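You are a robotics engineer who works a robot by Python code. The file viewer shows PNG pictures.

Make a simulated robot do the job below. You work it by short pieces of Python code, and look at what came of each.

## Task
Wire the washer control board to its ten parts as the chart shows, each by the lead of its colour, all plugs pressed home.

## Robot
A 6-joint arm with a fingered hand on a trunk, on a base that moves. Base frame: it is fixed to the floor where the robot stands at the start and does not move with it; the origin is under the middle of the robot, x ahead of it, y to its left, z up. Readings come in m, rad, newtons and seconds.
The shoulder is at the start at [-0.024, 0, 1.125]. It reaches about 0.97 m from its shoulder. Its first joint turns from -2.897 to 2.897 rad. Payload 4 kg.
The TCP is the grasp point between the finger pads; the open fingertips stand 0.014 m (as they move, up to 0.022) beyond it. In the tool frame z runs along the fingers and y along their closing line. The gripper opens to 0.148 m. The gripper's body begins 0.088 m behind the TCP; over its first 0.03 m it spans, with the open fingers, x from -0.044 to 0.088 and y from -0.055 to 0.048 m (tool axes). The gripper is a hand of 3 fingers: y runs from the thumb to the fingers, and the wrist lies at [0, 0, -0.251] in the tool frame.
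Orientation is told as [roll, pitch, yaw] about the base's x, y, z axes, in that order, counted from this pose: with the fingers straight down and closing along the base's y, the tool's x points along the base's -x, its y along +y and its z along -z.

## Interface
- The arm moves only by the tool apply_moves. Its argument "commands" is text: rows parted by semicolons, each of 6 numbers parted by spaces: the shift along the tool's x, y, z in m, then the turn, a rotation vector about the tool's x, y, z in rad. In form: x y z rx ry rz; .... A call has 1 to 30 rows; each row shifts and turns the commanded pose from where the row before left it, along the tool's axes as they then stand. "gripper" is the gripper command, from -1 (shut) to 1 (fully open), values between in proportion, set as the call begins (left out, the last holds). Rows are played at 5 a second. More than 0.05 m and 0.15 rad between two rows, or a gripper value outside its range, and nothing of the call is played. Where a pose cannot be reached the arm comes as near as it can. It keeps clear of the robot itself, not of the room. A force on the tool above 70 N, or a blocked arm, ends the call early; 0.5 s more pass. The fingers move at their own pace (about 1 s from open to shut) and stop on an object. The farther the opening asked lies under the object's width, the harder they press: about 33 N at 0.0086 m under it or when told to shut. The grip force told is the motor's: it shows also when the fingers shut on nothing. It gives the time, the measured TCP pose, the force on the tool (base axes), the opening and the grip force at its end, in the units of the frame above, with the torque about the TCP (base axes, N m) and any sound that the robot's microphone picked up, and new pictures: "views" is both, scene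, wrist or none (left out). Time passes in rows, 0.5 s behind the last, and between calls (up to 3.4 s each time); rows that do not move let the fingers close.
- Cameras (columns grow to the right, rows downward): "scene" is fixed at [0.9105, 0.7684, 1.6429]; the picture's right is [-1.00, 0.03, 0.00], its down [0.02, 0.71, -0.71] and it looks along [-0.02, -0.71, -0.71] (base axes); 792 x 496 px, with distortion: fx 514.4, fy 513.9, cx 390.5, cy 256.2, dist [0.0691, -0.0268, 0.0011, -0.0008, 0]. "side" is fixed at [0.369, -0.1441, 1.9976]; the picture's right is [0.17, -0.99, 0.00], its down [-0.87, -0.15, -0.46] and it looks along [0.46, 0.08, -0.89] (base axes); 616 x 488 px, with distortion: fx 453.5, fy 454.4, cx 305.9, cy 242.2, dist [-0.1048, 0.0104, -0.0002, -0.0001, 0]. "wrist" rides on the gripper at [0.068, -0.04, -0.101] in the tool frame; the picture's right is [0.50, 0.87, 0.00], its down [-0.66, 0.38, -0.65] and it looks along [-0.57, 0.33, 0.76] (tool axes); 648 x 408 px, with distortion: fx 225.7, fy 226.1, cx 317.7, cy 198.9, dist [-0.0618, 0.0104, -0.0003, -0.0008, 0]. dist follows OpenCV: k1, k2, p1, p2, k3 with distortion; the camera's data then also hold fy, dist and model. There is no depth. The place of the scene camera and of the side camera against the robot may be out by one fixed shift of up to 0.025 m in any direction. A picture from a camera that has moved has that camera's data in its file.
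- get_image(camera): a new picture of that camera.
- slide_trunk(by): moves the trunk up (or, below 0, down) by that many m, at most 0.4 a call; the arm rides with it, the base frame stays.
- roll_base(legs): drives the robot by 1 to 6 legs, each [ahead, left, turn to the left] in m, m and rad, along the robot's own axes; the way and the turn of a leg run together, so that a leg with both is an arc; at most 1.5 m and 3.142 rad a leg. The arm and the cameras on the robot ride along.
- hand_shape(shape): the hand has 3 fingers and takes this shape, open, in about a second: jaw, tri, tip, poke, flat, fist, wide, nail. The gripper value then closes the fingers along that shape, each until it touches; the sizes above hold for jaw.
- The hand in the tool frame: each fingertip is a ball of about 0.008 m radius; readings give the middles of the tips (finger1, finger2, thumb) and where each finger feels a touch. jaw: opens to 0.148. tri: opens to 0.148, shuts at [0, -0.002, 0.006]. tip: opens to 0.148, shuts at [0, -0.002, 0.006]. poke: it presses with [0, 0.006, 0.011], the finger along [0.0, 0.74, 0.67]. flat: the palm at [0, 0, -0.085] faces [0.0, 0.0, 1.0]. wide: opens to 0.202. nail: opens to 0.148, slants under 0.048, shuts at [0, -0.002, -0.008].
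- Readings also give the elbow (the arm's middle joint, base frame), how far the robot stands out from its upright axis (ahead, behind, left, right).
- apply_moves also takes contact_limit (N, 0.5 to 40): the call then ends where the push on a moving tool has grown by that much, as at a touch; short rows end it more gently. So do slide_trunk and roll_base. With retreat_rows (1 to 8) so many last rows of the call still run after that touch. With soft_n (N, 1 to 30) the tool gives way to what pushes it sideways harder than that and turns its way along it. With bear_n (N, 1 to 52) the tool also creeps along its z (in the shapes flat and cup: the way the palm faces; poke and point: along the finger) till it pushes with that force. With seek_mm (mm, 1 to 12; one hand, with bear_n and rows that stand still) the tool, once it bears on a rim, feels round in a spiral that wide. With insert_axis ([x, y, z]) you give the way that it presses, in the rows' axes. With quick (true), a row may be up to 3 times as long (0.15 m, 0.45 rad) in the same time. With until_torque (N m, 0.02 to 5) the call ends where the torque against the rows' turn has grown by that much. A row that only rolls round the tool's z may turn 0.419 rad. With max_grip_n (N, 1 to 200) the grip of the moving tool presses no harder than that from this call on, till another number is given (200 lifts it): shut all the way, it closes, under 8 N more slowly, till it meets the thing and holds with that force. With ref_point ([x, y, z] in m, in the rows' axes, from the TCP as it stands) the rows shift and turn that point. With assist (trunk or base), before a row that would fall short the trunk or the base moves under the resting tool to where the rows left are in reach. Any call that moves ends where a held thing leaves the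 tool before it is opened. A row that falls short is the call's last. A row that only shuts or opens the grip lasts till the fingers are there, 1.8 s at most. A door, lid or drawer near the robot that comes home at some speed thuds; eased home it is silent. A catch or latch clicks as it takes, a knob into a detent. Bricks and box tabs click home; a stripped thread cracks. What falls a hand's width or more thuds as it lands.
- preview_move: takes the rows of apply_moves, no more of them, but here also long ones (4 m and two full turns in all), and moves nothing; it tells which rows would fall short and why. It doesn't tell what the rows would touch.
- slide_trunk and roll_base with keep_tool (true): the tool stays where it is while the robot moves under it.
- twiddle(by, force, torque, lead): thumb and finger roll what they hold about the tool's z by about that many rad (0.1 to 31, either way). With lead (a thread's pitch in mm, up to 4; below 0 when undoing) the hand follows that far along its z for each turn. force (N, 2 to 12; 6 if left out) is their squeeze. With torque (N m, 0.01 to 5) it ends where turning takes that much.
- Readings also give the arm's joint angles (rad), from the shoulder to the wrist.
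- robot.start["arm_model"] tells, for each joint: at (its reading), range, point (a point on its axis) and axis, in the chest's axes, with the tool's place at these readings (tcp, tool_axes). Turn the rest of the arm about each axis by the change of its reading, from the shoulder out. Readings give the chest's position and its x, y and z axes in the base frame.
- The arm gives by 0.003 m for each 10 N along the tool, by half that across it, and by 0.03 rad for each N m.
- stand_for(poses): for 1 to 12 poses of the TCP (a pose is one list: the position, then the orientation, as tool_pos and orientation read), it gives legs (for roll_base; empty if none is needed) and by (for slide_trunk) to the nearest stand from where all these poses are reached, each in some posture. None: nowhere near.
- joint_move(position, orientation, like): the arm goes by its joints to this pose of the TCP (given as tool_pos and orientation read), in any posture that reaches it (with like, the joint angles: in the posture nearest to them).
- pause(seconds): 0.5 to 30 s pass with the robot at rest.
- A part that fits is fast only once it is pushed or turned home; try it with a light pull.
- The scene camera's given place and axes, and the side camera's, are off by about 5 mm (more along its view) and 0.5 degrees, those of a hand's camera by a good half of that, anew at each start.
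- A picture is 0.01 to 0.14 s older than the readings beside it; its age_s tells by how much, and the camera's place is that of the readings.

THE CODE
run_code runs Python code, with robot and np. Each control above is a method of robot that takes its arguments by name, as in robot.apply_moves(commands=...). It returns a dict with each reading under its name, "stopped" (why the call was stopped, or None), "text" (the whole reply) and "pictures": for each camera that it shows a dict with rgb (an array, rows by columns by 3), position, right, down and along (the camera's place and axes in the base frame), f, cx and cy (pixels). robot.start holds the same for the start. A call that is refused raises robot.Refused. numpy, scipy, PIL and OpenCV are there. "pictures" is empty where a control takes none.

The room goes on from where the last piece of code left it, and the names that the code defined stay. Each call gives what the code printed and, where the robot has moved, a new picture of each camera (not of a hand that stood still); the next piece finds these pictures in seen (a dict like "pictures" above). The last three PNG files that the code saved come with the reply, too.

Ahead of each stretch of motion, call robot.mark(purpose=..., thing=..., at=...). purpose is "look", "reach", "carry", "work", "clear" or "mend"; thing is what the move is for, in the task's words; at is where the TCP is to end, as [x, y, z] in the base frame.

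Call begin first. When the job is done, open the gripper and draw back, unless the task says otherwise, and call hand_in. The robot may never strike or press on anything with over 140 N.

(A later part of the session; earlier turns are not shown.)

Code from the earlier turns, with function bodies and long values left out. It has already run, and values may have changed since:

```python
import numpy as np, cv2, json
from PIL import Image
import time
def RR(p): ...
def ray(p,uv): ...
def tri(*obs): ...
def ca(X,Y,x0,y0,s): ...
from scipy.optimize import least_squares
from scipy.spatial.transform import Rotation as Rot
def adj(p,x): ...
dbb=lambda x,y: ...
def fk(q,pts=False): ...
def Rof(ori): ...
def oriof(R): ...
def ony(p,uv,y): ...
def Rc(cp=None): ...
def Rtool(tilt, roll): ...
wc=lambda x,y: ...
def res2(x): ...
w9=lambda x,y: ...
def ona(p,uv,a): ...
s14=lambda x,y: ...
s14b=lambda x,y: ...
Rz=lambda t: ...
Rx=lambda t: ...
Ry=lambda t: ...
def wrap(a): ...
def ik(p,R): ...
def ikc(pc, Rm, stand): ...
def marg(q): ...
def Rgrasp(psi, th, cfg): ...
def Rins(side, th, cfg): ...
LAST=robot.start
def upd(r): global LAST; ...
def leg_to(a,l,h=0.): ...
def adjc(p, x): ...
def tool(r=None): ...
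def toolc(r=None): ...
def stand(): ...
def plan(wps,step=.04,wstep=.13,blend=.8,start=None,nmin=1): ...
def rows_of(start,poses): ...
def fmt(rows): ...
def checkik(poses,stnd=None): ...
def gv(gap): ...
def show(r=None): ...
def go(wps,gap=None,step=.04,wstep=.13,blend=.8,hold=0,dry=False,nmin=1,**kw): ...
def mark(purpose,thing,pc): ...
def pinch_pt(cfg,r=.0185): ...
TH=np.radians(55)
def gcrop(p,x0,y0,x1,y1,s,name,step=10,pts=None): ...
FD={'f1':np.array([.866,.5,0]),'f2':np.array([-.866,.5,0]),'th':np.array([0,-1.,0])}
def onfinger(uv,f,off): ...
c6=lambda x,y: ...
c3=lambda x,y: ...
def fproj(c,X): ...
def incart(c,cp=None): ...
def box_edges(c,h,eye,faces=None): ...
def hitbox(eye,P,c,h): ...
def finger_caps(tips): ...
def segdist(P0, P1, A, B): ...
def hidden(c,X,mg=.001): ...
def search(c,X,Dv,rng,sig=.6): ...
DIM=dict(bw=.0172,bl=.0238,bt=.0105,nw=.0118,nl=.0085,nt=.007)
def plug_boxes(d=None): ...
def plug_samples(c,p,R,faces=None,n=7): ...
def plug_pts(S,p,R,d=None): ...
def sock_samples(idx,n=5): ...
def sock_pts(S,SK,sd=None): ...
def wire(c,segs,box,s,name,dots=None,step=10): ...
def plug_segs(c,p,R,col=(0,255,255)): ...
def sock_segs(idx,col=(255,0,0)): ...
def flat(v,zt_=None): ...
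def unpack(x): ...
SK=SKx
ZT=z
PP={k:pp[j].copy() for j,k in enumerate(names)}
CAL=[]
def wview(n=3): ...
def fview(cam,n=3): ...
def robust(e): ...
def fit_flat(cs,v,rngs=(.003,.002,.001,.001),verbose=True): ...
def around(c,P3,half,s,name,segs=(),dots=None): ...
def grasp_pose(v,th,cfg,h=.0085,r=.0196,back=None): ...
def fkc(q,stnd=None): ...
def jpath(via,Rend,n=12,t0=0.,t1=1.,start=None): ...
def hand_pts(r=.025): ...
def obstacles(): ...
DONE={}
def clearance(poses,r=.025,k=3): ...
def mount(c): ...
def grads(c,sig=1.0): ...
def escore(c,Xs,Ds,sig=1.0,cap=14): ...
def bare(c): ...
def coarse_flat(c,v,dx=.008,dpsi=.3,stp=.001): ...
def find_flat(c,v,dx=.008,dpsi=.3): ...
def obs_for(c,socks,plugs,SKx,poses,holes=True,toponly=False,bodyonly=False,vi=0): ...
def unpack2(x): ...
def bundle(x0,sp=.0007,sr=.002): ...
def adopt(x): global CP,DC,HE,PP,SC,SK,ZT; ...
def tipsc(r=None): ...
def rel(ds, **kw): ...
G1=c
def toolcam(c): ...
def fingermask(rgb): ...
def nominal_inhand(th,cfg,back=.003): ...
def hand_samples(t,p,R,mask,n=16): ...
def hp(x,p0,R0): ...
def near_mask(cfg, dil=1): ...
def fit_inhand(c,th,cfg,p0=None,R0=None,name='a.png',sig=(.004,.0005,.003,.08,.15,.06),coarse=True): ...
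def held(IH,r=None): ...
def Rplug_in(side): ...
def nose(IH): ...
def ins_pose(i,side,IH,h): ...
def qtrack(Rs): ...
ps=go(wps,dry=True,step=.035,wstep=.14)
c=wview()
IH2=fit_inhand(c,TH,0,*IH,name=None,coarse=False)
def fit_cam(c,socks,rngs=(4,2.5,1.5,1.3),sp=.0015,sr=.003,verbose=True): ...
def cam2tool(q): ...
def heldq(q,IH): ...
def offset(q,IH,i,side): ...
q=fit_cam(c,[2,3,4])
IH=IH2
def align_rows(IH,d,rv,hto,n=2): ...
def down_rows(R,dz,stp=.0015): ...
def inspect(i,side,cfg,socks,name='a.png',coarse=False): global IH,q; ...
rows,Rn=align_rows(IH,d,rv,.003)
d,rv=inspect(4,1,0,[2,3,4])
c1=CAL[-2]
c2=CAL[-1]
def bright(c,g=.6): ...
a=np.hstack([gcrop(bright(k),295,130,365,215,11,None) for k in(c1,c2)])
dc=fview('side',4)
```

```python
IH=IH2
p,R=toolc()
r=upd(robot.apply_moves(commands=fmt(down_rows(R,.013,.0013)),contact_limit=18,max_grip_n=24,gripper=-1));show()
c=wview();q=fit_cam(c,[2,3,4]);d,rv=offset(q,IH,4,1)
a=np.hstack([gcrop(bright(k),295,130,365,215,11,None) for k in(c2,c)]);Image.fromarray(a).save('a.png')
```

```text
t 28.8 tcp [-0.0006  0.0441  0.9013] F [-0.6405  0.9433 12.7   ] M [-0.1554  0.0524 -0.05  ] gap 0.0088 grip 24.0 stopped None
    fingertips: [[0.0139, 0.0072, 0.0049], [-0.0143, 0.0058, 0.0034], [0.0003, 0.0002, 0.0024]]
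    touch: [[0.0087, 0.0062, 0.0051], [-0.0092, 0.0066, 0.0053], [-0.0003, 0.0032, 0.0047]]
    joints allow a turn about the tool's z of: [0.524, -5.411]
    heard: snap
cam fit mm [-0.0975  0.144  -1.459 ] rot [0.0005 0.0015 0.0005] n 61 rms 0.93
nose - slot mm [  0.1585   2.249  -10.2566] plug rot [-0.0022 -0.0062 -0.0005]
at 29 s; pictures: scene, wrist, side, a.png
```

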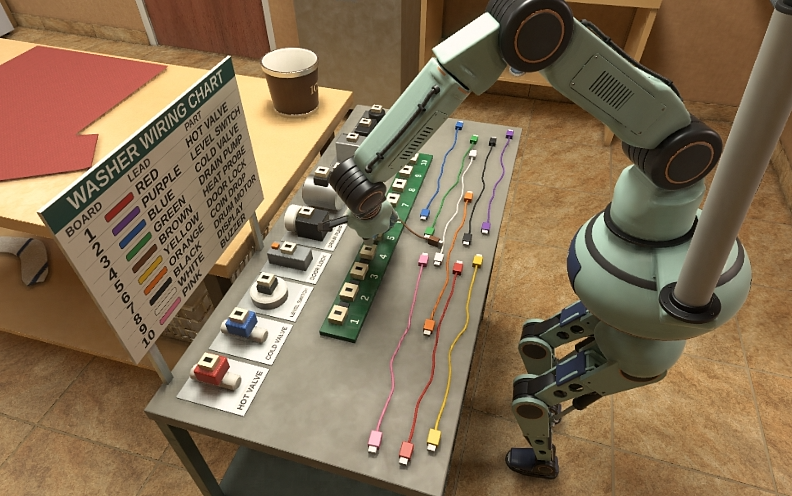

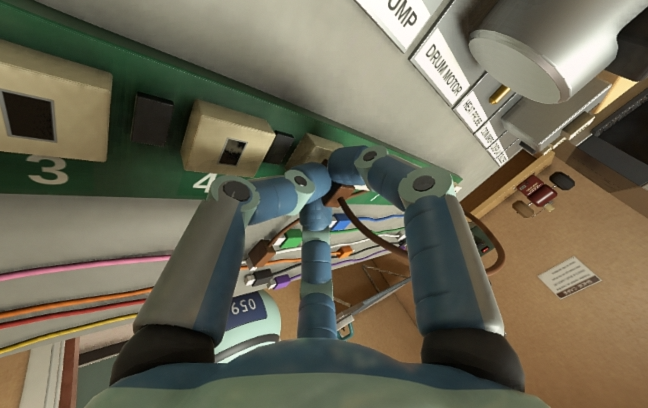

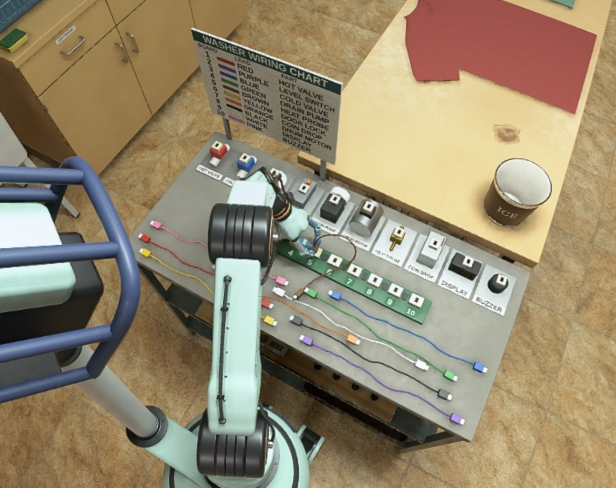

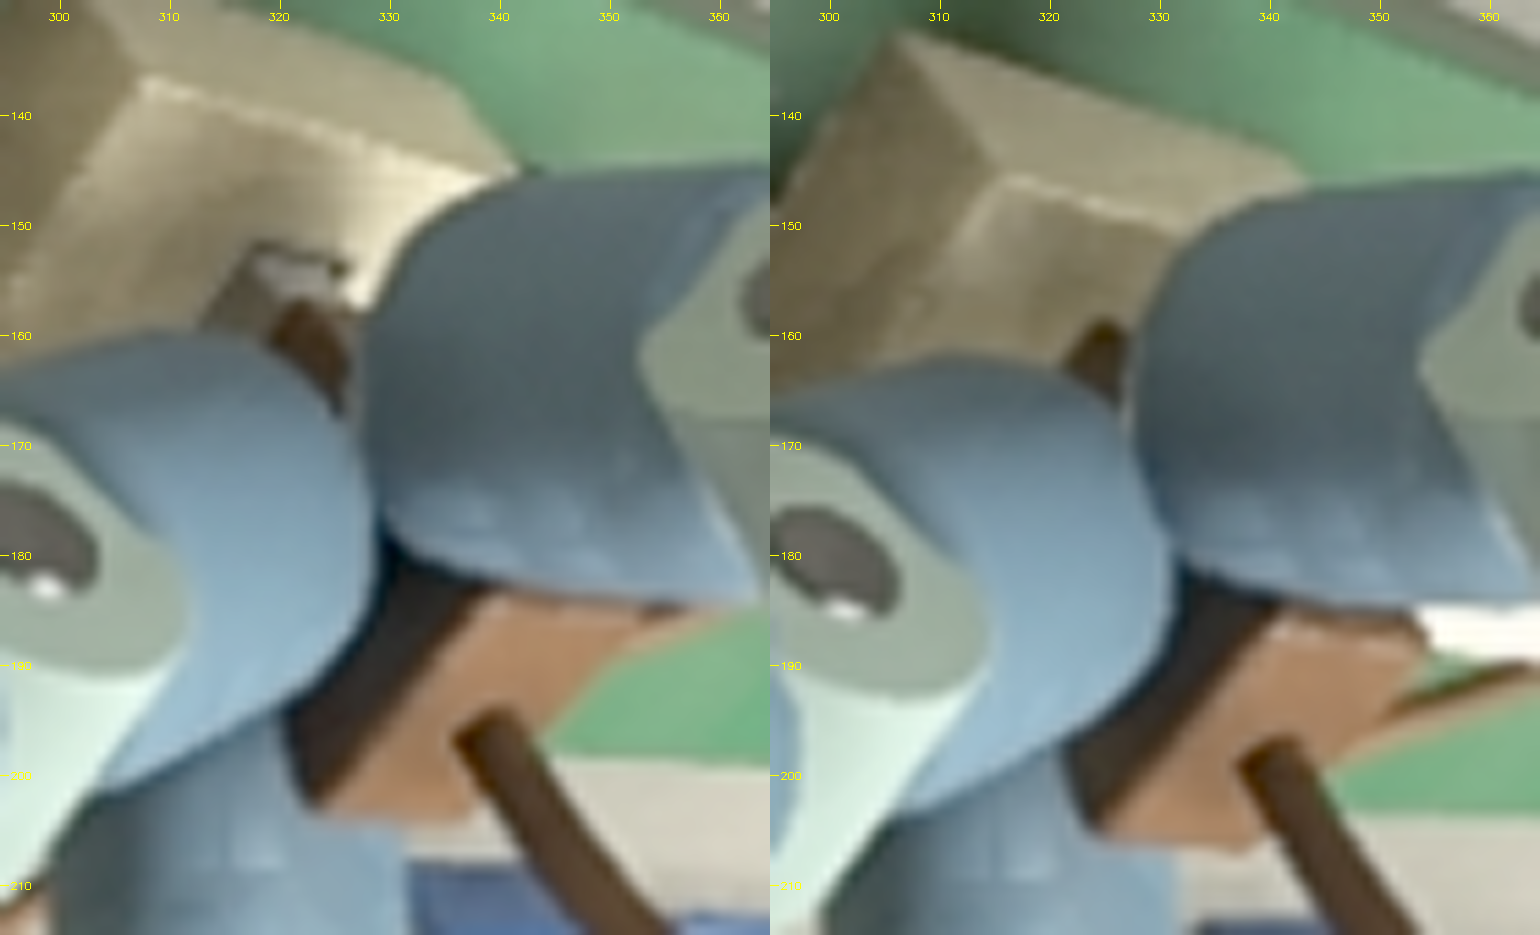

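```python
p,R=toolc()
r=upd(robot.apply_moves(commands=fmt(down_rows(R,-.0062,.0016)+[np.zeros(6)]*2),contact_limit=17));show()
c=wview();q=fit_cam(c,[2,3,4]);d,rv=offset(q,IH,4,1)
a=np.hstack([gcrop(bright(k),295,130,365,215,11,None) for k in(CAL[-2],c)]);Image.fromarray(a).save('a.png')
```

```text
t 30.5 tcp [-0.0023  0.0446  0.9031] F [-0.4811  0.7865  1.7   ] M [-0.0068  0.0505 -0.01  ] gap 0.0087 grip 24.2 stopped None
    mean force: [-0.52, -0.73, 0.97]
    fingertips: [[0.0139, 0.0072, 0.0049], [-0.0143, 0.0058, 0.0034], [-0.0007, 0.0001, 0.0028]]
    touch: [[0.0096, 0.0055, 0.0055], [-0.009, 0.0061, 0.0046], [-0.0005, 0.0036, 0.0053]]
    joints allow a turn about the tool's z of: [0.524, -5.411]
cam fit mm [ 0.4768  0.0672 -0.404 ] rot [-0.0009  0.0008  0.0039] n 64 rms 0.87
nose - slot mm [ 0.202   1.8798 -9.0697] plug rot [-0.0007 -0.0047 -0.0005]
at 31 s; pictures: scene, wrist, side, a.png
```

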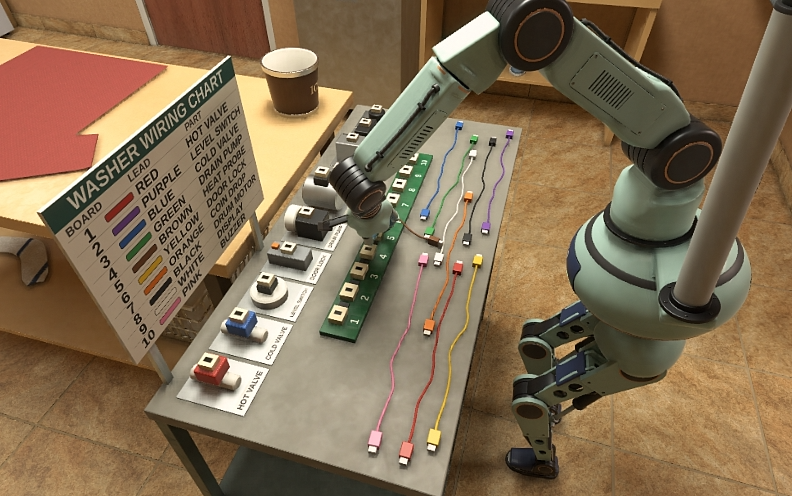

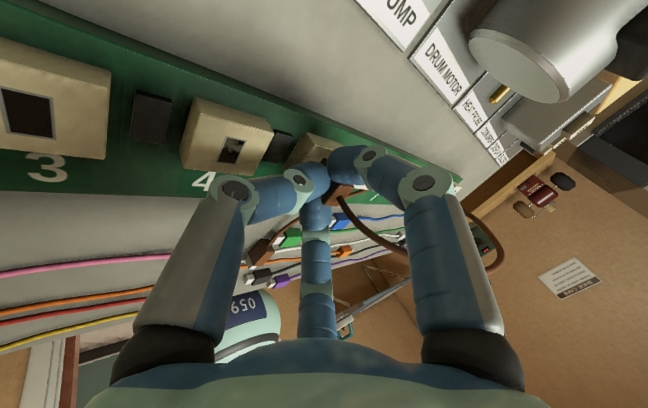

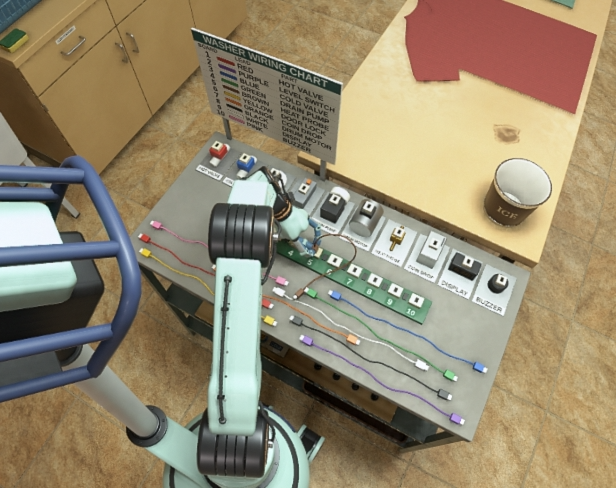

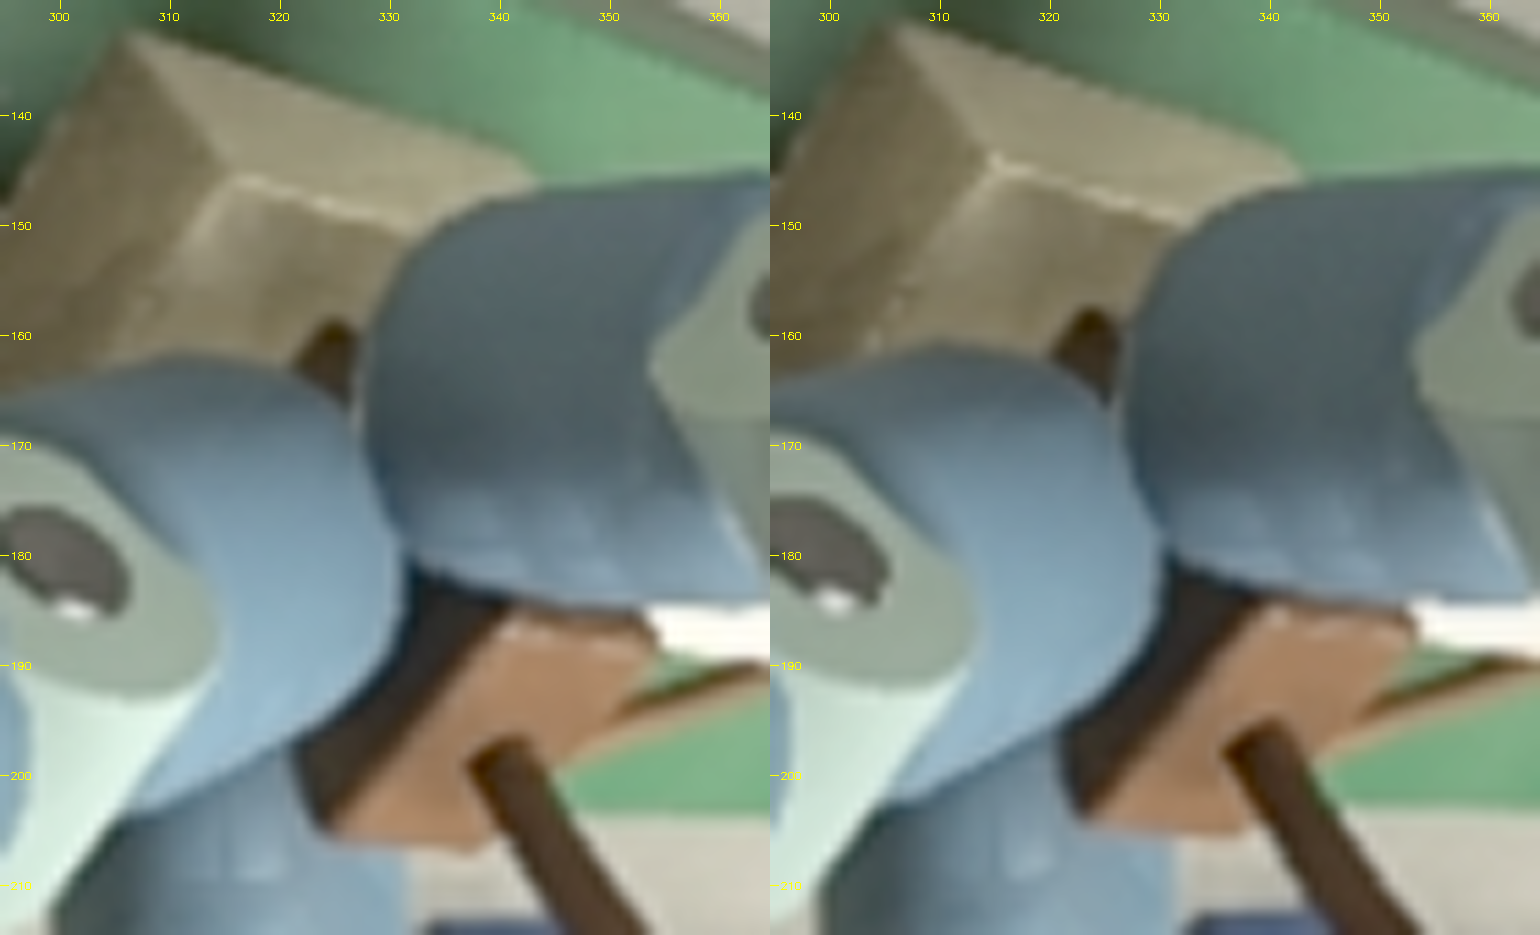

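```python
p,R=toolc()
r=upd(robot.apply_moves(commands=fmt(down_rows(R,-.0026,.0013)+[np.zeros(6)]*2),contact_limit=7));show()
print(r.keys())
Fz=r['mean force'][2];print(Fz)
if Fz<-2.5:
    DONE[4]='brown';p,R=toolc()
    mark('clear','brown plug in board socket 5',p+[0,.02,.06])
    r=rel([[0,0,.001],[0,.001,.007],[0,.005,.018],[0,.008,.022],[0,.006,.012]],gripper=gv(.028))
    c=wview();sc=fview('scene');dc=fview('side')
    wire(sc,[],(350,170,480,290),8,'a.png');wire(dc,[],(260,210,380,320),9,'b.png')
```

```text
t 31.5 tcp [-0.0012  0.0439  0.9037] F [-0.6919 -0.4486 -5.5   ] M [ 0.0154  0.0476 -0.03  ] gap 0.0082 grip 24.1 stopped None
    mean force: [-0.97, -0.9, -4.55]
    fingertips: [[0.0139, 0.006, 0.0057], [-0.0143, 0.0058, 0.0034], [0.0002, -0.002, 0.0031]]
    touch: [[0.0088, 0.005, 0.0039], [-0.0089, 0.0059, 0.0045], [0.0002, 0.0026, 0.0061]]
    joints allow a turn about the tool's z of: [0.524, -5.411]
dict_keys(['stopped', 'text', 'time_s', 'tool_pos', 'orientation', 'wrist_force', 'mean force', 'moment', 'finger_gap', 'grip_force', 'shape', 'fingertips', 'touch', 'joint angles', 'elbow', "joints allow a turn about the tool's z of", 'trunk travel left (down, up)', 'robot x, y, heading', 'stands out', 'chest position', 'chest axes', 'pictures'])
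-4.55
t 33.0 tcp [0.0009 0.0643 0.965 ] F [-0.127   0.0622 -0.3   ] M [-0.0032  0.0095 -0.01  ] gap 0.0284 grip 0.0 stopped None
    fingertips: [[0.0194, 0.011, 0.0049], [-0.019, 0.0109, 0.0057], [-0.0003, -0.0221, 0.0057]]
    joints allow a turn about the tool's z of: [0.524, -5.236]
at 33 s; pictures: scene, wrist, side, a.png, b.png
```

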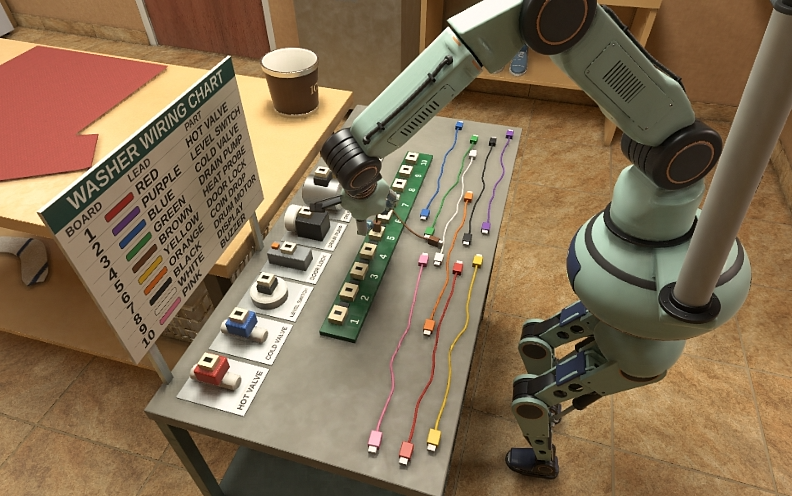

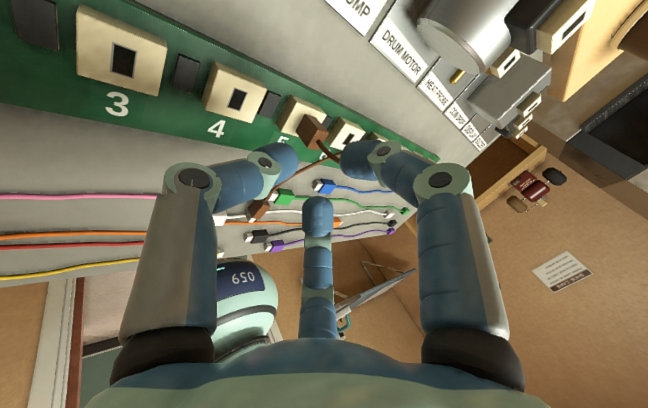

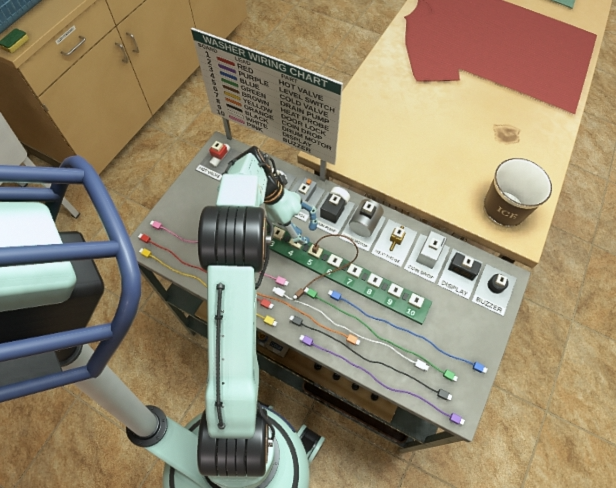

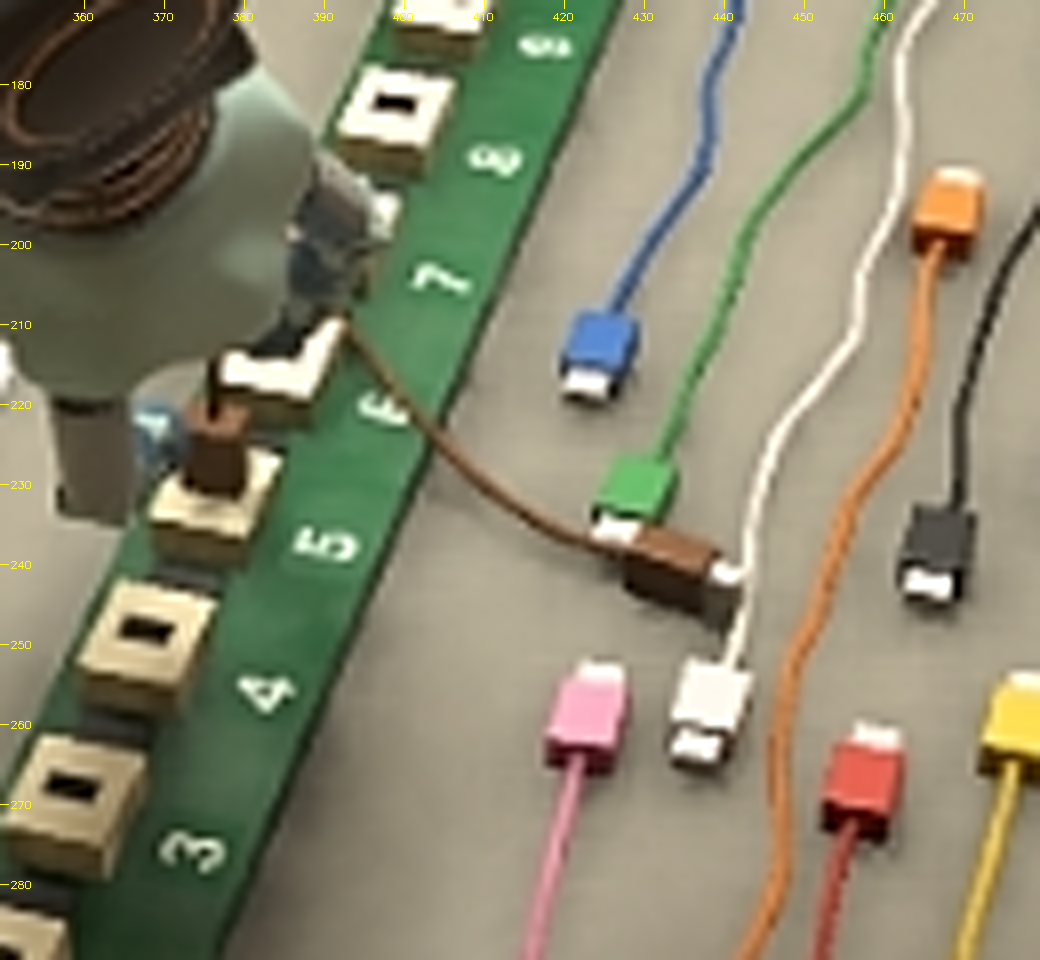

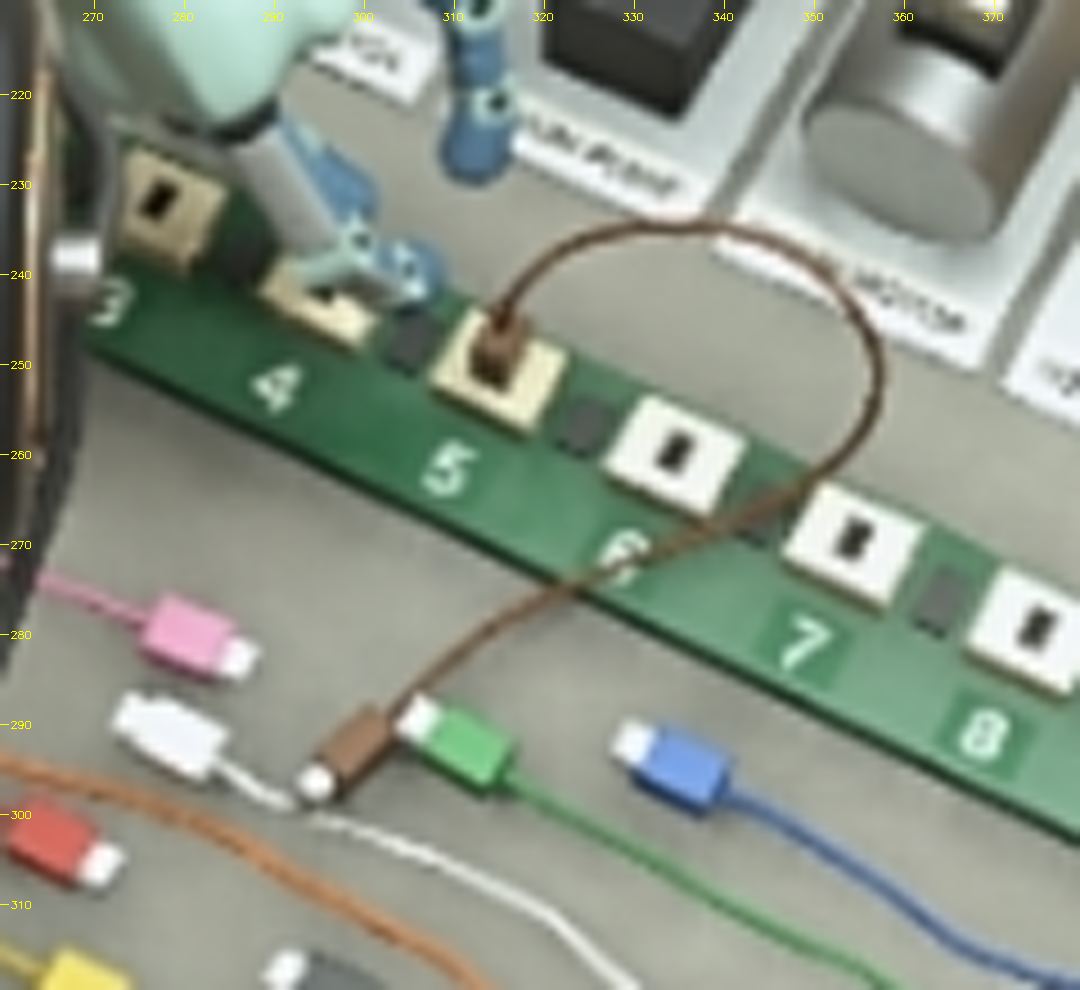

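```python
def onedge(v): return np.array([v[0],v[1],ZT+DIM['bw']/2]),Rz(v[2])@Rx(np.pi/2)
def fit_pose(cs,p0,R0,sig=(.005,.005,.0015,.15,.1,.2),rngs=(.003,.002,.001,.001)):
    # 6-DOF edge fit over several cameras; shifts in the cart frame, turns in the plug's frame
    x=np.zeros(6);P_=lambda y:(p0+y[:3],R0@Rot.from_rotvec(y[3:]).as_matrix())
    for rg in rngs:
        OB=[]
        for c in cs:
            pz=P_(x);S=plug_samples(c,*pz)
            if not len(S): continue
            Xp,Dv=plug_pts(S,*pz);s_=c['f']/np.linalg.norm(pz[0]-c['position']);u,n,ok,g=search(c,Xp,Dv,max(1.3,rg*s_));OB.append((c,S[ok],u[ok],n[ok]))
        o=least_squares(lambda y:np.r_[np.concatenate([robust(((fproj(c,plug_pts(S,*P_(y))[0])-u)*n).sum(1)/max(.6,rg*400)) for c,S,u,n in OB]),y/np.array(sig)],x,x_scale=[1e-3]*3+[.05]*3);x=o.x
    p,R=P_(x);print('pose',p-[0,0,ZT],'nose dir',R[:,0],'psi %.3f'%np.arctan2(R[1,0],R[0,0]),'width dir',R[:,1],'rms %.2f'%np.sqrt(np.mean(o.fun**2)));return p,R
def multi(cs,poses,name='a.png',size=560,span=.045):
    ims=[]
    for c in cs:
        half=int(max(14,span*c['f']/np.linalg.norm(poses[0][0]-c['position'])));a=around(c,poses[0][0],half,size/(2*half),None,sum([plug_segs(c,*z) for z in poses],[]));ims.append(cv2.resize(a,(size,size)))
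    Image.fromarray(np.hstack(ims)).save(name)
X1,e=tri((sc,ca(675,550,350,170,8)),(dc,ca(352,745,260,210,9)));X2,e2=tri((sc,ca(728,572,350,170,8)),(dc,ca(317,781,260,210,9)));print(X1,X2,e,e2)
q=fit_cam(c,[2,3])
ps0=np.arctan2(X2[1]-X1[1],X2[0]-X1[0]);BR=fit_pose([sc,dc,q],*onedge([X1[0],X1[1],ps0]))
multi([sc,dc,q],[BR,flat(PP['greenL'])])
CAMN2=toolcam(G1)
def onfinger(uv,f,off):
    o,d=ray(CAMN2,uv);rad=FD[f];n=np.cross([0,0,1],rad);n*=np.sign(n@o)
    Xp=o+d*(off-n@o)/(n@d);return np.round([Xp@rad,Xp[2]],4)
print('thumb shut',onfinger((298,179),'th',.0085),onfinger((232,188),'th',.0095),'f1',onfinger((368,154.5),'f1',.0085),onfinger((424,183),'f1',.0095))
print('r=.025',onfinger((258,160),'th',.0085),onfinger((186,177),'th',.0095),'f1',onfinger((386.5,149),'f1',.0085),onfinger((442,179),'f1',.0095))
print('open: f1',onfinger((481.5,115),'f1',.0085),onfinger((500,173),'f1',.0095))
```

```text
[-0.1256  0.0116  0.8774] [-0.1407  0.0153  0.8768] [np.float64(0.0003199632668711867), np.float64(0.00031996326687113623)] [np.float64(0.0002466594911200045), np.float64(0.00024665949112001655)]
cam fit mm [-0.3812  0.6083  0.7643] rot [ 0.0006  0.0022 -0.0025] n 96 rms 0.75
pose [-0.125   0.011   0.0092] nose dir [-0.9622  0.2656  0.0602] psi 2.872 width dir [0.0642 0.0064 0.9979] rms 0.66
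thumb shut [ 0.0158 -0.0149] [ 0.0403 -0.0385] f1 [ 0.0319 -0.0064] [ 0.0466 -0.0397]
r=.025 [ 0.0354 -0.0144] [ 0.0545 -0.0418] f1 [ 0.0404 -0.0089] [ 0.052  -0.0411]
open: f1 [ 0.0778 -0.0154] [ 0.066  -0.0477]
at 33 s; pictures: a.png
```

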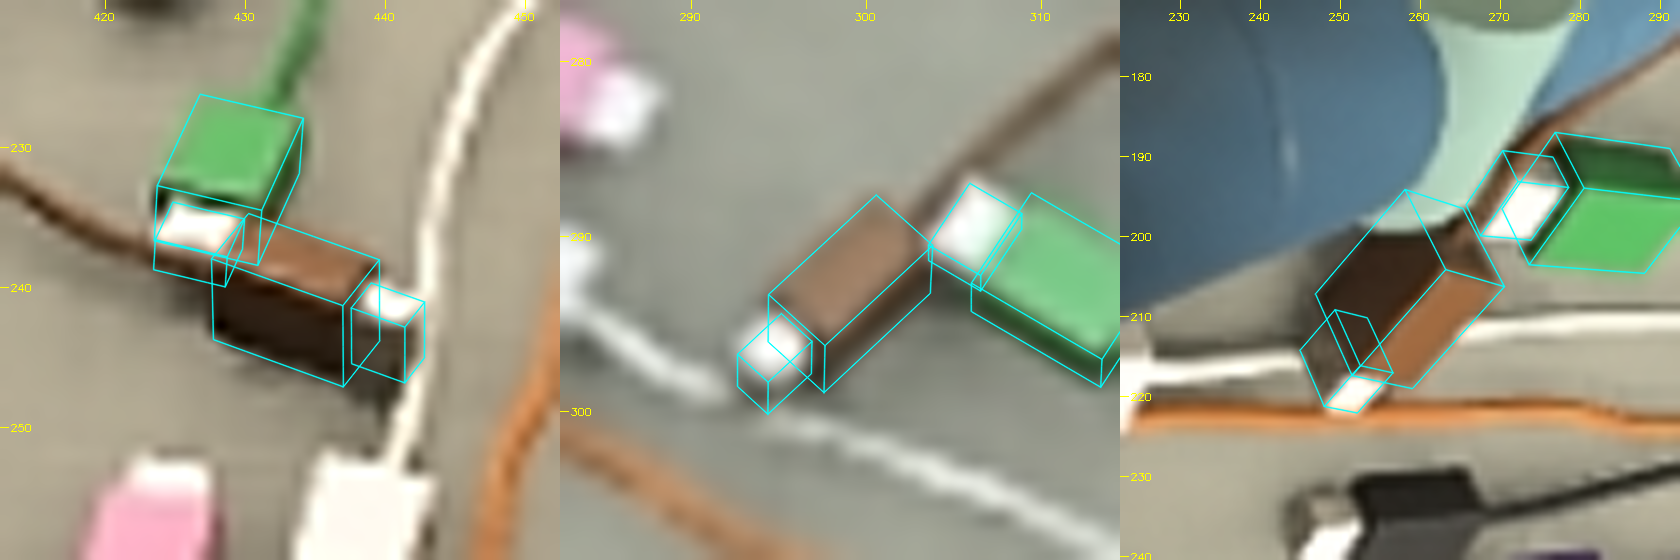

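```python
LC=.383
def fit_cord(A,ta,B,tb,obs,init=None,N=32,L=None):
    L=LC if L is None else L
    ds=L/N;A,B,ta,tb=[np.array(v,float) for v in(A,B,ta,tb)]
    if init is None:
        t=np.linspace(0,1,N+1)[:,None];k=.2;init=(1-t)**3*A+3*(1-t)**2*t*(A+k*ta)+3*(1-t)*t*t*(B+k*tb)+t**3*B
    def full(x): return np.r_[[A],x.reshape(-1,3),[B]]
    def f(x):
        X=full(x);e=np.diff(X,axis=0);E=np.r_[[ta*ds],e,[-tb*ds]];o=[(np.linalg.norm(e,axis=1)-ds)/1e-4,np.diff(E,axis=0).ravel()/ds/.12,np.minimum(X[:,2]-ZT-.002,0)/.001]
        for c,pts in obs:
            u=fproj(c,X);a,b=u[:-1],u[1:];d=b-a;pts=np.array(pts);t=np.clip(((pts[:,None]-a)*d).sum(2)/((d*d).sum(1)+1e-9),0,1)
            o.append(np.linalg.norm(a+t[...,None]*d-pts[:,None],axis=2).min(1)/.5)
        return np.concatenate(o)
    o=least_squares(f,init[1:-1].ravel(),x_scale=.005,max_nfev=200);return full(o.x)
def rear(pz): return pz[0]-pz[1][:,0]*DIM['bl']/2,-pz[1][:,0]
def seated(i,side=1): return SK[i]+[0,0,DIM['bl']/2],Rplug_in(side)
ob=[(dc,[ca(*u,260,210,9) for u in[(520,280),(580,243),(680,227),(780,250),(850,305),(878,380),(855,440),(800,490),(700,535),(580,585),(480,640),(400,712)]]),(sc,[ca(*u,350,170,8) for u in[(213,360),(345,325),(380,375),(440,440),(520,510),(610,550)]])]
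t_=np.linspace(0,1,33)[:,None];A_,ta_=rear(seated(4));B_,tb_=rear(BR)
ini=(1-t_)**3*A_+3*(1-t_)**2*t_*(A_+[.03,-.12,.17])+3*(1-t_)*t_*t_*(B_+[.12,-.13,.08])+t_**3*B_
CORD={'brown':fit_cord(A_,ta_,B_,tb_,ob,ini)};print((CORD['brown']-[0,0,ZT])[::2])
def cord_segs(X,col=(255,0,255)): return [(a,b,col) for a,b in zip(X,X[1:])]
wire(dc,cord_segs(CORD['brown']),(260,210,380,320),6,'a.png');wire(c,cord_segs(CORD['brown']),(200,60,560,280),3,'b.png');
```

```text
[[ 0.      0.03    0.0483]
 [ 0.0009  0.0279  0.0721]
 [ 0.0054  0.0202  0.0942]
 [ 0.0128  0.0054  0.1113]
 [ 0.0211 -0.0148  0.1207]
 [ 0.028  -0.0376  0.1203]
 [ 0.031  -0.0587  0.1098]
 [ 0.0296 -0.074   0.0917]
 [ 0.0237 -0.0807  0.0696]
 [ 0.0137 -0.0777  0.0482]
 [ 0.0011 -0.0669  0.0312]
 [-0.0135 -0.0515  0.0202]
 [-0.0305 -0.0356  0.0146]
 [-0.049  -0.0208  0.0116]
 [-0.0688 -0.0075  0.0091]
 [-0.0908  0.0018  0.0078]
 [-0.1139  0.0079  0.0085]]
at 33 s; pictures: a.png, b.png
```

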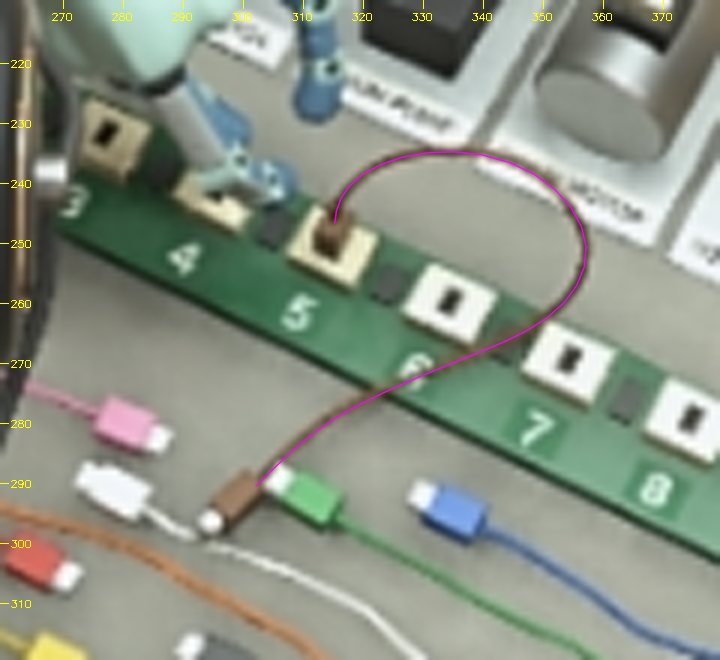

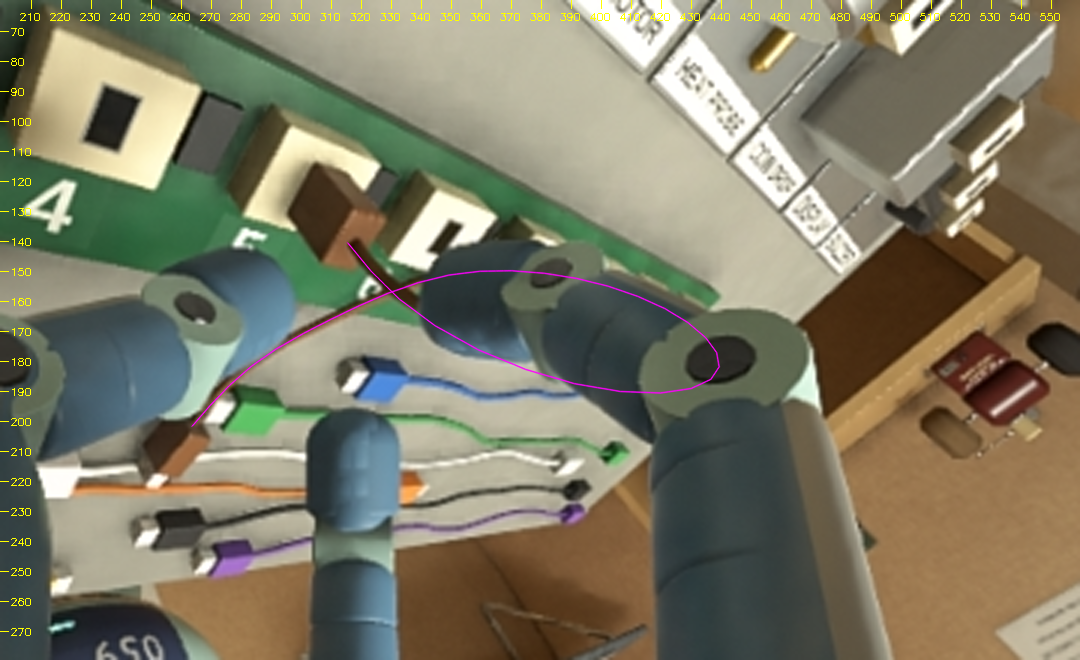

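```python
def fcaps(r,f):
    e=FD[f];z=np.array([0,0,1.]);tip=e*(r+.0022)+z*.006
    dj=np.interp(r,[0,.0155,.025,.082],[.017,.030,.038,.080])*e+np.interp(r,[0,.0155,.025,.082],[-.011,-.0095,-.011,-.014])*z
    mj=np.interp(r,[0,.0155,.025,.082],[.040,.048,.053,.067])*e+np.interp(r,[0,.0155,.025,.082],[-.038,-.040,-.0415,-.047])*z
    return [(tip,dj,.0083),(dj,mj,.009),(mj,.041*e-.09*z,.0105)]
CF={0:'th',1:'f1'}
def hand_pts(r=.025,rc=None,cfg=0):
    o=[]
    for f in('f1','f2','th'):
        for A,B,rad in fcaps(rc if(rc is not None and f==CF[cfg]) else r,f): o+=[(A+(B-A)*t,rad) for t in(0,.25,.5,.75)]
    for a in np.arange(6)*np.pi/3: o+=[(np.array([.038*np.sin(a),.038*np.cos(a),-.102]),.015)]
    o+=[(np.array([.075,-.044,-.108]),.018),(np.array([.052,-.03,-.115]),.01),(np.array([0,0,-.125]),.04),(np.array([0,0,-.155]),.036),(np.array([0,0,-.19]),.04),(np.array([0,0,-.25]),.062)]
    return np.array([q[0] for q in o]),np.array([q[1] for q in o])
FREE={k:flat(v) for k,v in PP.items()};FREE.pop('brownL');FREE['brownR']=BR
def clearance(poses,r=.025,rc=None,cfg=0,k=4,skip=()):
    H,rad=hand_pts(r,rc,cfg);O=obstacles();Xh=np.array([H@R.T+p for p,R in poses]);best={}
    def put(nm,d):
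        if nm in skip: return
        n,j=np.unravel_index(d.argmin(),d.shape);best[nm]=(round(float(d[n,j])*1e3,1),int(n),int(j))
    for nm,(c_,h) in O.items(): put(nm,np.linalg.norm(np.maximum(np.abs(Xh-c_)-h,0),axis=2)-rad)
    for nm,(p,R) in FREE.items():
        Y=(Xh-p)@R;put(nm,np.minimum(*[np.linalg.norm(np.maximum(np.abs(Y-c_)-h,0),axis=2) for c_,h in plug_boxes()])-rad)
    for nm,Xc in CORD.items():
        Xc=np.r_[Xc,(Xc[1:]+Xc[:-1])/2];put('cord '+nm,np.linalg.norm(Xh[:,:,None]-Xc,axis=3).min(2)-rad-.002)
    return sorted([(v,nm) for nm,v in best.items()])[:k]
vb=np.array([BR[0][0],BR[0][1],np.arctan2(BR[1][1,0],BR[1][0,0])])
for thd in(35,40,45,50):
  for back in(.002,.004,.006):
    for h in(.0145,.016):
        print(thd,back,h,[(v[0],n) for v,n in clearance([grasp_pose(vb,np.radians(thd),0,h=h,r=.0196,back=back)],r=.0196,skip=('brownR',))])
```

```text
35 0.002 0.0145 [(0.6, 'greenL'), (5.6, 'table'), (11.2, 'cord brown'), (14.9, 'pinkR')]
35 0.002 0.016 [(1.8, 'greenL'), (7.1, 'table'), (11.6, 'cord brown'), (15.6, 'pinkR')]
35 0.004 0.0145 [(-0.5, 'greenL'), (5.6, 'table'), (10.4, 'cord brown'), (15.5, 'pinkR')]
35 0.004 0.016 [(0.6, 'greenL'), (7.1, 'table'), (10.9, 'cord brown'), (16.2, 'pinkR')]
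35 0.006 0.0145 [(-1.9, 'greenL'), (5.6, 'table'), (9.9, 'cord brown'), (16.3, 'pinkR')]
35 0.006 0.016 [(-0.8, 'greenL'), (7.1, 'table'), (10.3, 'cord brown'), (16.9, 'pinkR')]
40 0.002 0.0145 [(-0.2, 'greenL'), (5.5, 'table'), (11.2, 'cord brown'), (14.7, 'pinkR')]
40 0.002 0.016 [(1.0, 'greenL'), (7.0, 'table'), (11.6, 'cord brown'), (15.4, 'pinkR')]
40 0.004 0.0145 [(-1.3, 'greenL'), (5.5, 'table'), (10.4, 'cord brown'), (15.4, 'pinkR')]
40 0.004 0.016 [(0.1, 'greenL'), (7.0, 'table'), (10.9, 'cord brown'), (16.0, 'pinkR')]
40 0.006 0.0145 [(-2.3, 'greenL'), (5.5, 'table'), (9.9, 'cord brown'), (16.2, 'pinkR')]
40 0.006 0.016 [(-1.2, 'greenL'), (7.0, 'table'), (10.3, 'cord brown'), (16.8, 'pinkR')]
45 0.002 0.0145 [(-0.9, 'greenL'), (1.5, 'cord brown'), (5.4, 'table'), (14.5, 'pinkR')]
45 0.002 0.016 [(0.3, 'greenL'), (2.8, 'cord brown'), (6.9, 'table'), (15.1, 'pinkR')]
45 0.004 0.0145 [(-2.0, 'greenL'), (0.7, 'cord brown'), (5.4, 'table'), (15.2, 'pinkR')]
45 0.004 0.016 [(-0.7, 'greenL'), (2.1, 'cord brown'), (6.9, 'table'), (15.8, 'pinkR')]
45 0.006 0.0145 [(-2.7, 'greenL'), (-0.0, 'cord brown'), (5.4, 'table'), (16.1, 'pinkR')]
45 0.006 0.016 [(-1.6, 'greenL'), (1.3, 'cord brown'), (6.9, 'table'), (16.6, 'pinkR')]
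50 0.002 0.0145 [(-14.1, 'cord brown'), (-2.0, 'greenL'), (5.4, 'table'), (14.4, 'pinkR')]
50 0.002 0.016 [(-12.7, 'cord brown'), (-0.5, 'greenL'), (6.9, 'table'), (14.9, 'pinkR')]
50 0.004 0.0145 [(-14.7, 'cord brown'), (-2.8, 'greenL'), (5.4, 'table'), (15.1, 'pinkR')]
50 0.004 0.016 [(-13.2, 'cord brown'), (-1.5, 'greenL'), (6.9, 'table'), (15.6, 'pinkR')]
50 0.006 0.0145 [(-15.1, 'cord brown'), (-3.5, 'greenL'), (5.4, 'table'), (15.2, 'blueL')]
50 0.006 0.016 [(-13.6, 'cord brown'), (-2.0, 'greenL'), (6.9, 'table'), (16.4, 'pinkR')]
at 33 s; pictures: none, as the robot has not moved
```

```python
def skew(v):
    S=np.zeros(v.shape[:-1]+(3,3));S[...,0,1]=-v[...,2];S[...,0,2]=v[...,1];S[...,1,0]=v[...,2];S[...,1,2]=-v[...,0];S[...,2,0]=-v[...,1];S[...,2,1]=v[...,0];return S
FLIP=np.diag([-1.,-1,1])
class Rod:
    """quasi-static cord; end A is clamped, end B is a plug that lies free or is clamped"""
    def __init__(s,A,B,X=None,N=24,Lg=.09,mp=.25,mu=.6):
        s.N=N;s.ds=LC/N;s.EI=Lg**3;s.mp=mp;s.mu=mu;s.A=A
        if X is None: X=np.linspace(rear(A)[0],rear(B)[0],N+1)
        X=np.array([np.interp(np.linspace(0,1,N+1),np.linspace(0,1,len(X)),X[:,k]) for k in range(3)]).T
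        R=A[1]@FLIP;Rs=[]
        for t in list(np.diff(X,axis=0))+[B[1][:,0]]:
            t=t/np.linalg.norm(t);ax=np.cross(R[:,0],t);n=np.linalg.norm(ax);R=Rot.from_rotvec(ax/max(n,1e-9)*np.arctan2(n,R[:,0]@t)).as_matrix()@R;Rs.append(R)
        tw=Rot.from_matrix(R.T@B[1]).as_rotvec()[0];s.tw0=tw
        s.R=np.array([Q@Rx(tw*min(1,(i+.5)/N)) for i,Q in enumerate(Rs)])
        h=np.array([DIM['bl'],DIM['bw'],DIM['bt']])/2
        s.loc=np.array([[h[0]+a*h[0],b*h[1],c*h[2]] for a in(-1,1) for b in(-1,1) for c in(-1,1)]+[[h[0],0,0]]);s.prev=s.pts();s.fn=np.zeros(len(s.prev))
    def pts(s):
        X=rear(s.A)[0]+np.cumsum(s.R[:-1,:,0]*s.ds,0);return np.r_[X,X[-1]+s.loc@s.R[-1].T]
    def curve(s): return np.r_[[rear(s.A)[0]],s.pts()[:s.N]]
    def B(s): return s.pts()[-1],s.R[-1].copy()
    def twist(s):
        Ra=np.r_[[s.A[1]@FLIP],s.R];return Rot.from_matrix(Ra[:-1].transpose(0,2,1)@Ra[1:]).as_rotvec()[:,0].sum()
    def step(s,A=None,B=None,it=25):
        if A is not None: s.A=A
        N=s.N;M=N+9;O=obstacles();O.pop('chart');bc=np.array([v[0] for v in O.values()]);bh=np.array([v[1] for v in O.values()]);rad=np.r_[np.full(N,.0018),np.zeros(9)]
        wt=np.r_[np.full(N,s.ds),np.zeros(8),s.mp];kc=300.;kb=s.EI/s.ds*np.r_[2,np.ones(N-1),2]
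        Dm=np.eye(N+1)-np.eye(N+1,k=-1);Hb=np.kron(Dm.T@np.diag(kb)@Dm,np.eye(3));tri_=np.tril(np.ones((M,N)))
        for k in range(it):
            X=s.pts();J=np.zeros((M,3,N+1,3));J[:,:,:N]=(tri_[:,:,None,None]*-skew(s.R[:-1,:,0]*s.ds)[None]).transpose(0,2,1,3);J[N:,:,N]=-skew(s.loc@s.R[-1].T);J=J.reshape(M,3,-1)
            Ra=np.r_[[s.A[1]@FLIP],s.R];w=Rot.from_matrix(Ra[1:]@Ra[:-1].transpose(0,2,1)).as_rotvec();g=(Dm.T@(kb[:,None]*w)).ravel();H=Hb+np.eye(3*N+3)*kb[1]*.03
            F=np.zeros((M,3));F[:,2]=wt;Kp=np.zeros((M,3,3))
            Y=X[:,None]-bc;e=np.abs(Y)-bh-rad[:,None,None];dep=e.max(2);b=dep.argmin(1);m=np.arange(M);d=dep[m,b];ax=e[m,b].argmax(1);n=np.eye(3)[ax]*np.sign(Y[m,b,ax])[:,None];on=d<0
            if B is not None: on[N-2:]=False
            on[:2]=False
            F+=(kc*d*on)[:,None]*n;nn=n[:,:,None]*n[:,None];Kp+=(kc*on)[:,None,None]*nn
            s.fn=.6*s.fn+.4*np.minimum(-kc*d*on,.5);Pt=np.eye(3)-nn;v=np.einsum('mij,mj->mi',Pt,X-s.prev);kf=s.mu*s.fn/np.maximum(np.linalg.norm(v,axis=1),3e-4);F+=kf[:,None]*v;Kp+=kf[:,None,None]*Pt
            Kp+=np.eye(3)*.3
            if B is not None:
                F[-1]+=3e3*(X[-1]-B[0]);Kp[-1]+=3e3*np.eye(3);g[-3:]+=20*kb[1]*Rot.from_matrix(s.R[-1]@B[1].T).as_rotvec();H[-3:,-3:]+=20*kb[1]*np.eye(3)
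            Jf=J.reshape(3*M,-1);g=g+Jf.T@F.ravel();H=H+Jf.T@(Kp@J).reshape(3*M,-1);dl=-np.linalg.solve(H,g)
            dl*=min(1,.004/np.abs(Jf@dl).max(),.15/np.abs(dl).max());s.R=Rot.from_rotvec(dl.reshape(-1,3)).as_matrix()@s.R
        s.prev=s.pts()
def dense(poses,k=3):
    o=[]
    for (p0,R0),(p1,R1) in zip(poses,poses[1:]):
        w=Rot.from_matrix(R0.T@R1).as_rotvec();o+=[(p0+(p1-p0)*t,R0@Rot.from_rotvec(w*t).as_matrix()) for t in np.linspace(0,1,k+1)[1:]]
    return o
def pdesc(z): return 'p %s nose %s face %s'%(np.round(z[0]-[0,0,ZT],3),np.round(z[1][:,0],2),np.round(z[1][:,2],2))
# replay of the brown carry, to tune the model
A0=flat(PP['brownL']);A1=(np.array([-.0924,.5215,.9195]),A0[1]);rep=dense([A0,A1],8)+dense([A1]+[(p+R@IH[0],R@IH[1]) for p,R in ps]+[seated(4)])
print('seen',pdesc(BR));DONE.clear()
for Lg,mp in[(.06,.25),(.09,.25),(.12,.25),(.09,.1),(.15,.4),(.12,.1),(.2,.25)]:
    t=time.time();rd=Rod(A0,flat(PP['brownR']),Lg=Lg,mp=mp)
    for A in rep: rd.step(A)
    Xr=rd.curve();print(Lg,mp,pdesc(rd.B()),'top',np.round(Xr[Xr[:,2].argmax()]-[0,0,ZT],3),'mid',np.round(Xr[12]-[0,0,ZT],3),'tw %.2f'%rd.twist(),'%.1fs'%(time.time()-t))
DONE[4]='brown'
```

```text
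seen p [-0.125  0.011  0.009] nose [-0.96  0.27  0.06] face [ 0.26  0.96 -0.02]
0.06 0.25 p [-0.082  0.125  0.006] nose [ 0.61 -0.79  0.01] face [-0.03 -0.01  1.  ] top [-0.013  0.061  0.075] mid [-0.032  0.189  0.017] tw -2.90 2.5s
0.09 0.25 p [-0.149  0.115  0.009] nose [-0.73 -0.68  0.06] face [ 0.68 -0.73  0.02] top [0.022 0.079 0.096] mid [0.016 0.171 0.048] tw 0.03 2.2s
0.12 0.25 p [-0.12   0.02   0.008] nose [-0.28  0.96  0.03] face [-0.96 -0.28 -0.05] top [ 0.002 -0.043  0.117] mid [-0.026 -0.105  0.082] tw 0.03 2.3s
0.09 0.1 p [-0.194  0.116  0.01 ] nose [-0.6   0.79  0.1 ] face [-0.75 -0.61  0.25] top [-0.019 -0.021  0.094] mid [-0.085 -0.047  0.026] tw -0.29 2.3s
0.15 0.4 p [-0.101  0.034  0.013] nose [ 0.76  0.12 -0.64] face [-0.13  0.99  0.03] top [-0.093  0.02   0.174] mid [-0.109  0.019  0.172] tw -0.07 2.5s
0.12 0.1 p [-0.119  0.012  0.009] nose [-0.29  0.96  0.03] face [-0.95 -0.29 -0.06] top [ 0.004 -0.043  0.117] mid [-0.021 -0.106  0.084] tw 0.04 2.4s
0.2 0.25 p [-0.123 -0.248  0.014] nose [-0.3  -0.63 -0.71] face [-0.62 -0.44  0.65] top [-0.037 -0.056  0.138] mid [-0.056 -0.1    0.132] tw -0.01 2.6s
at 33 s; pictures: none, as the robot has not moved
```

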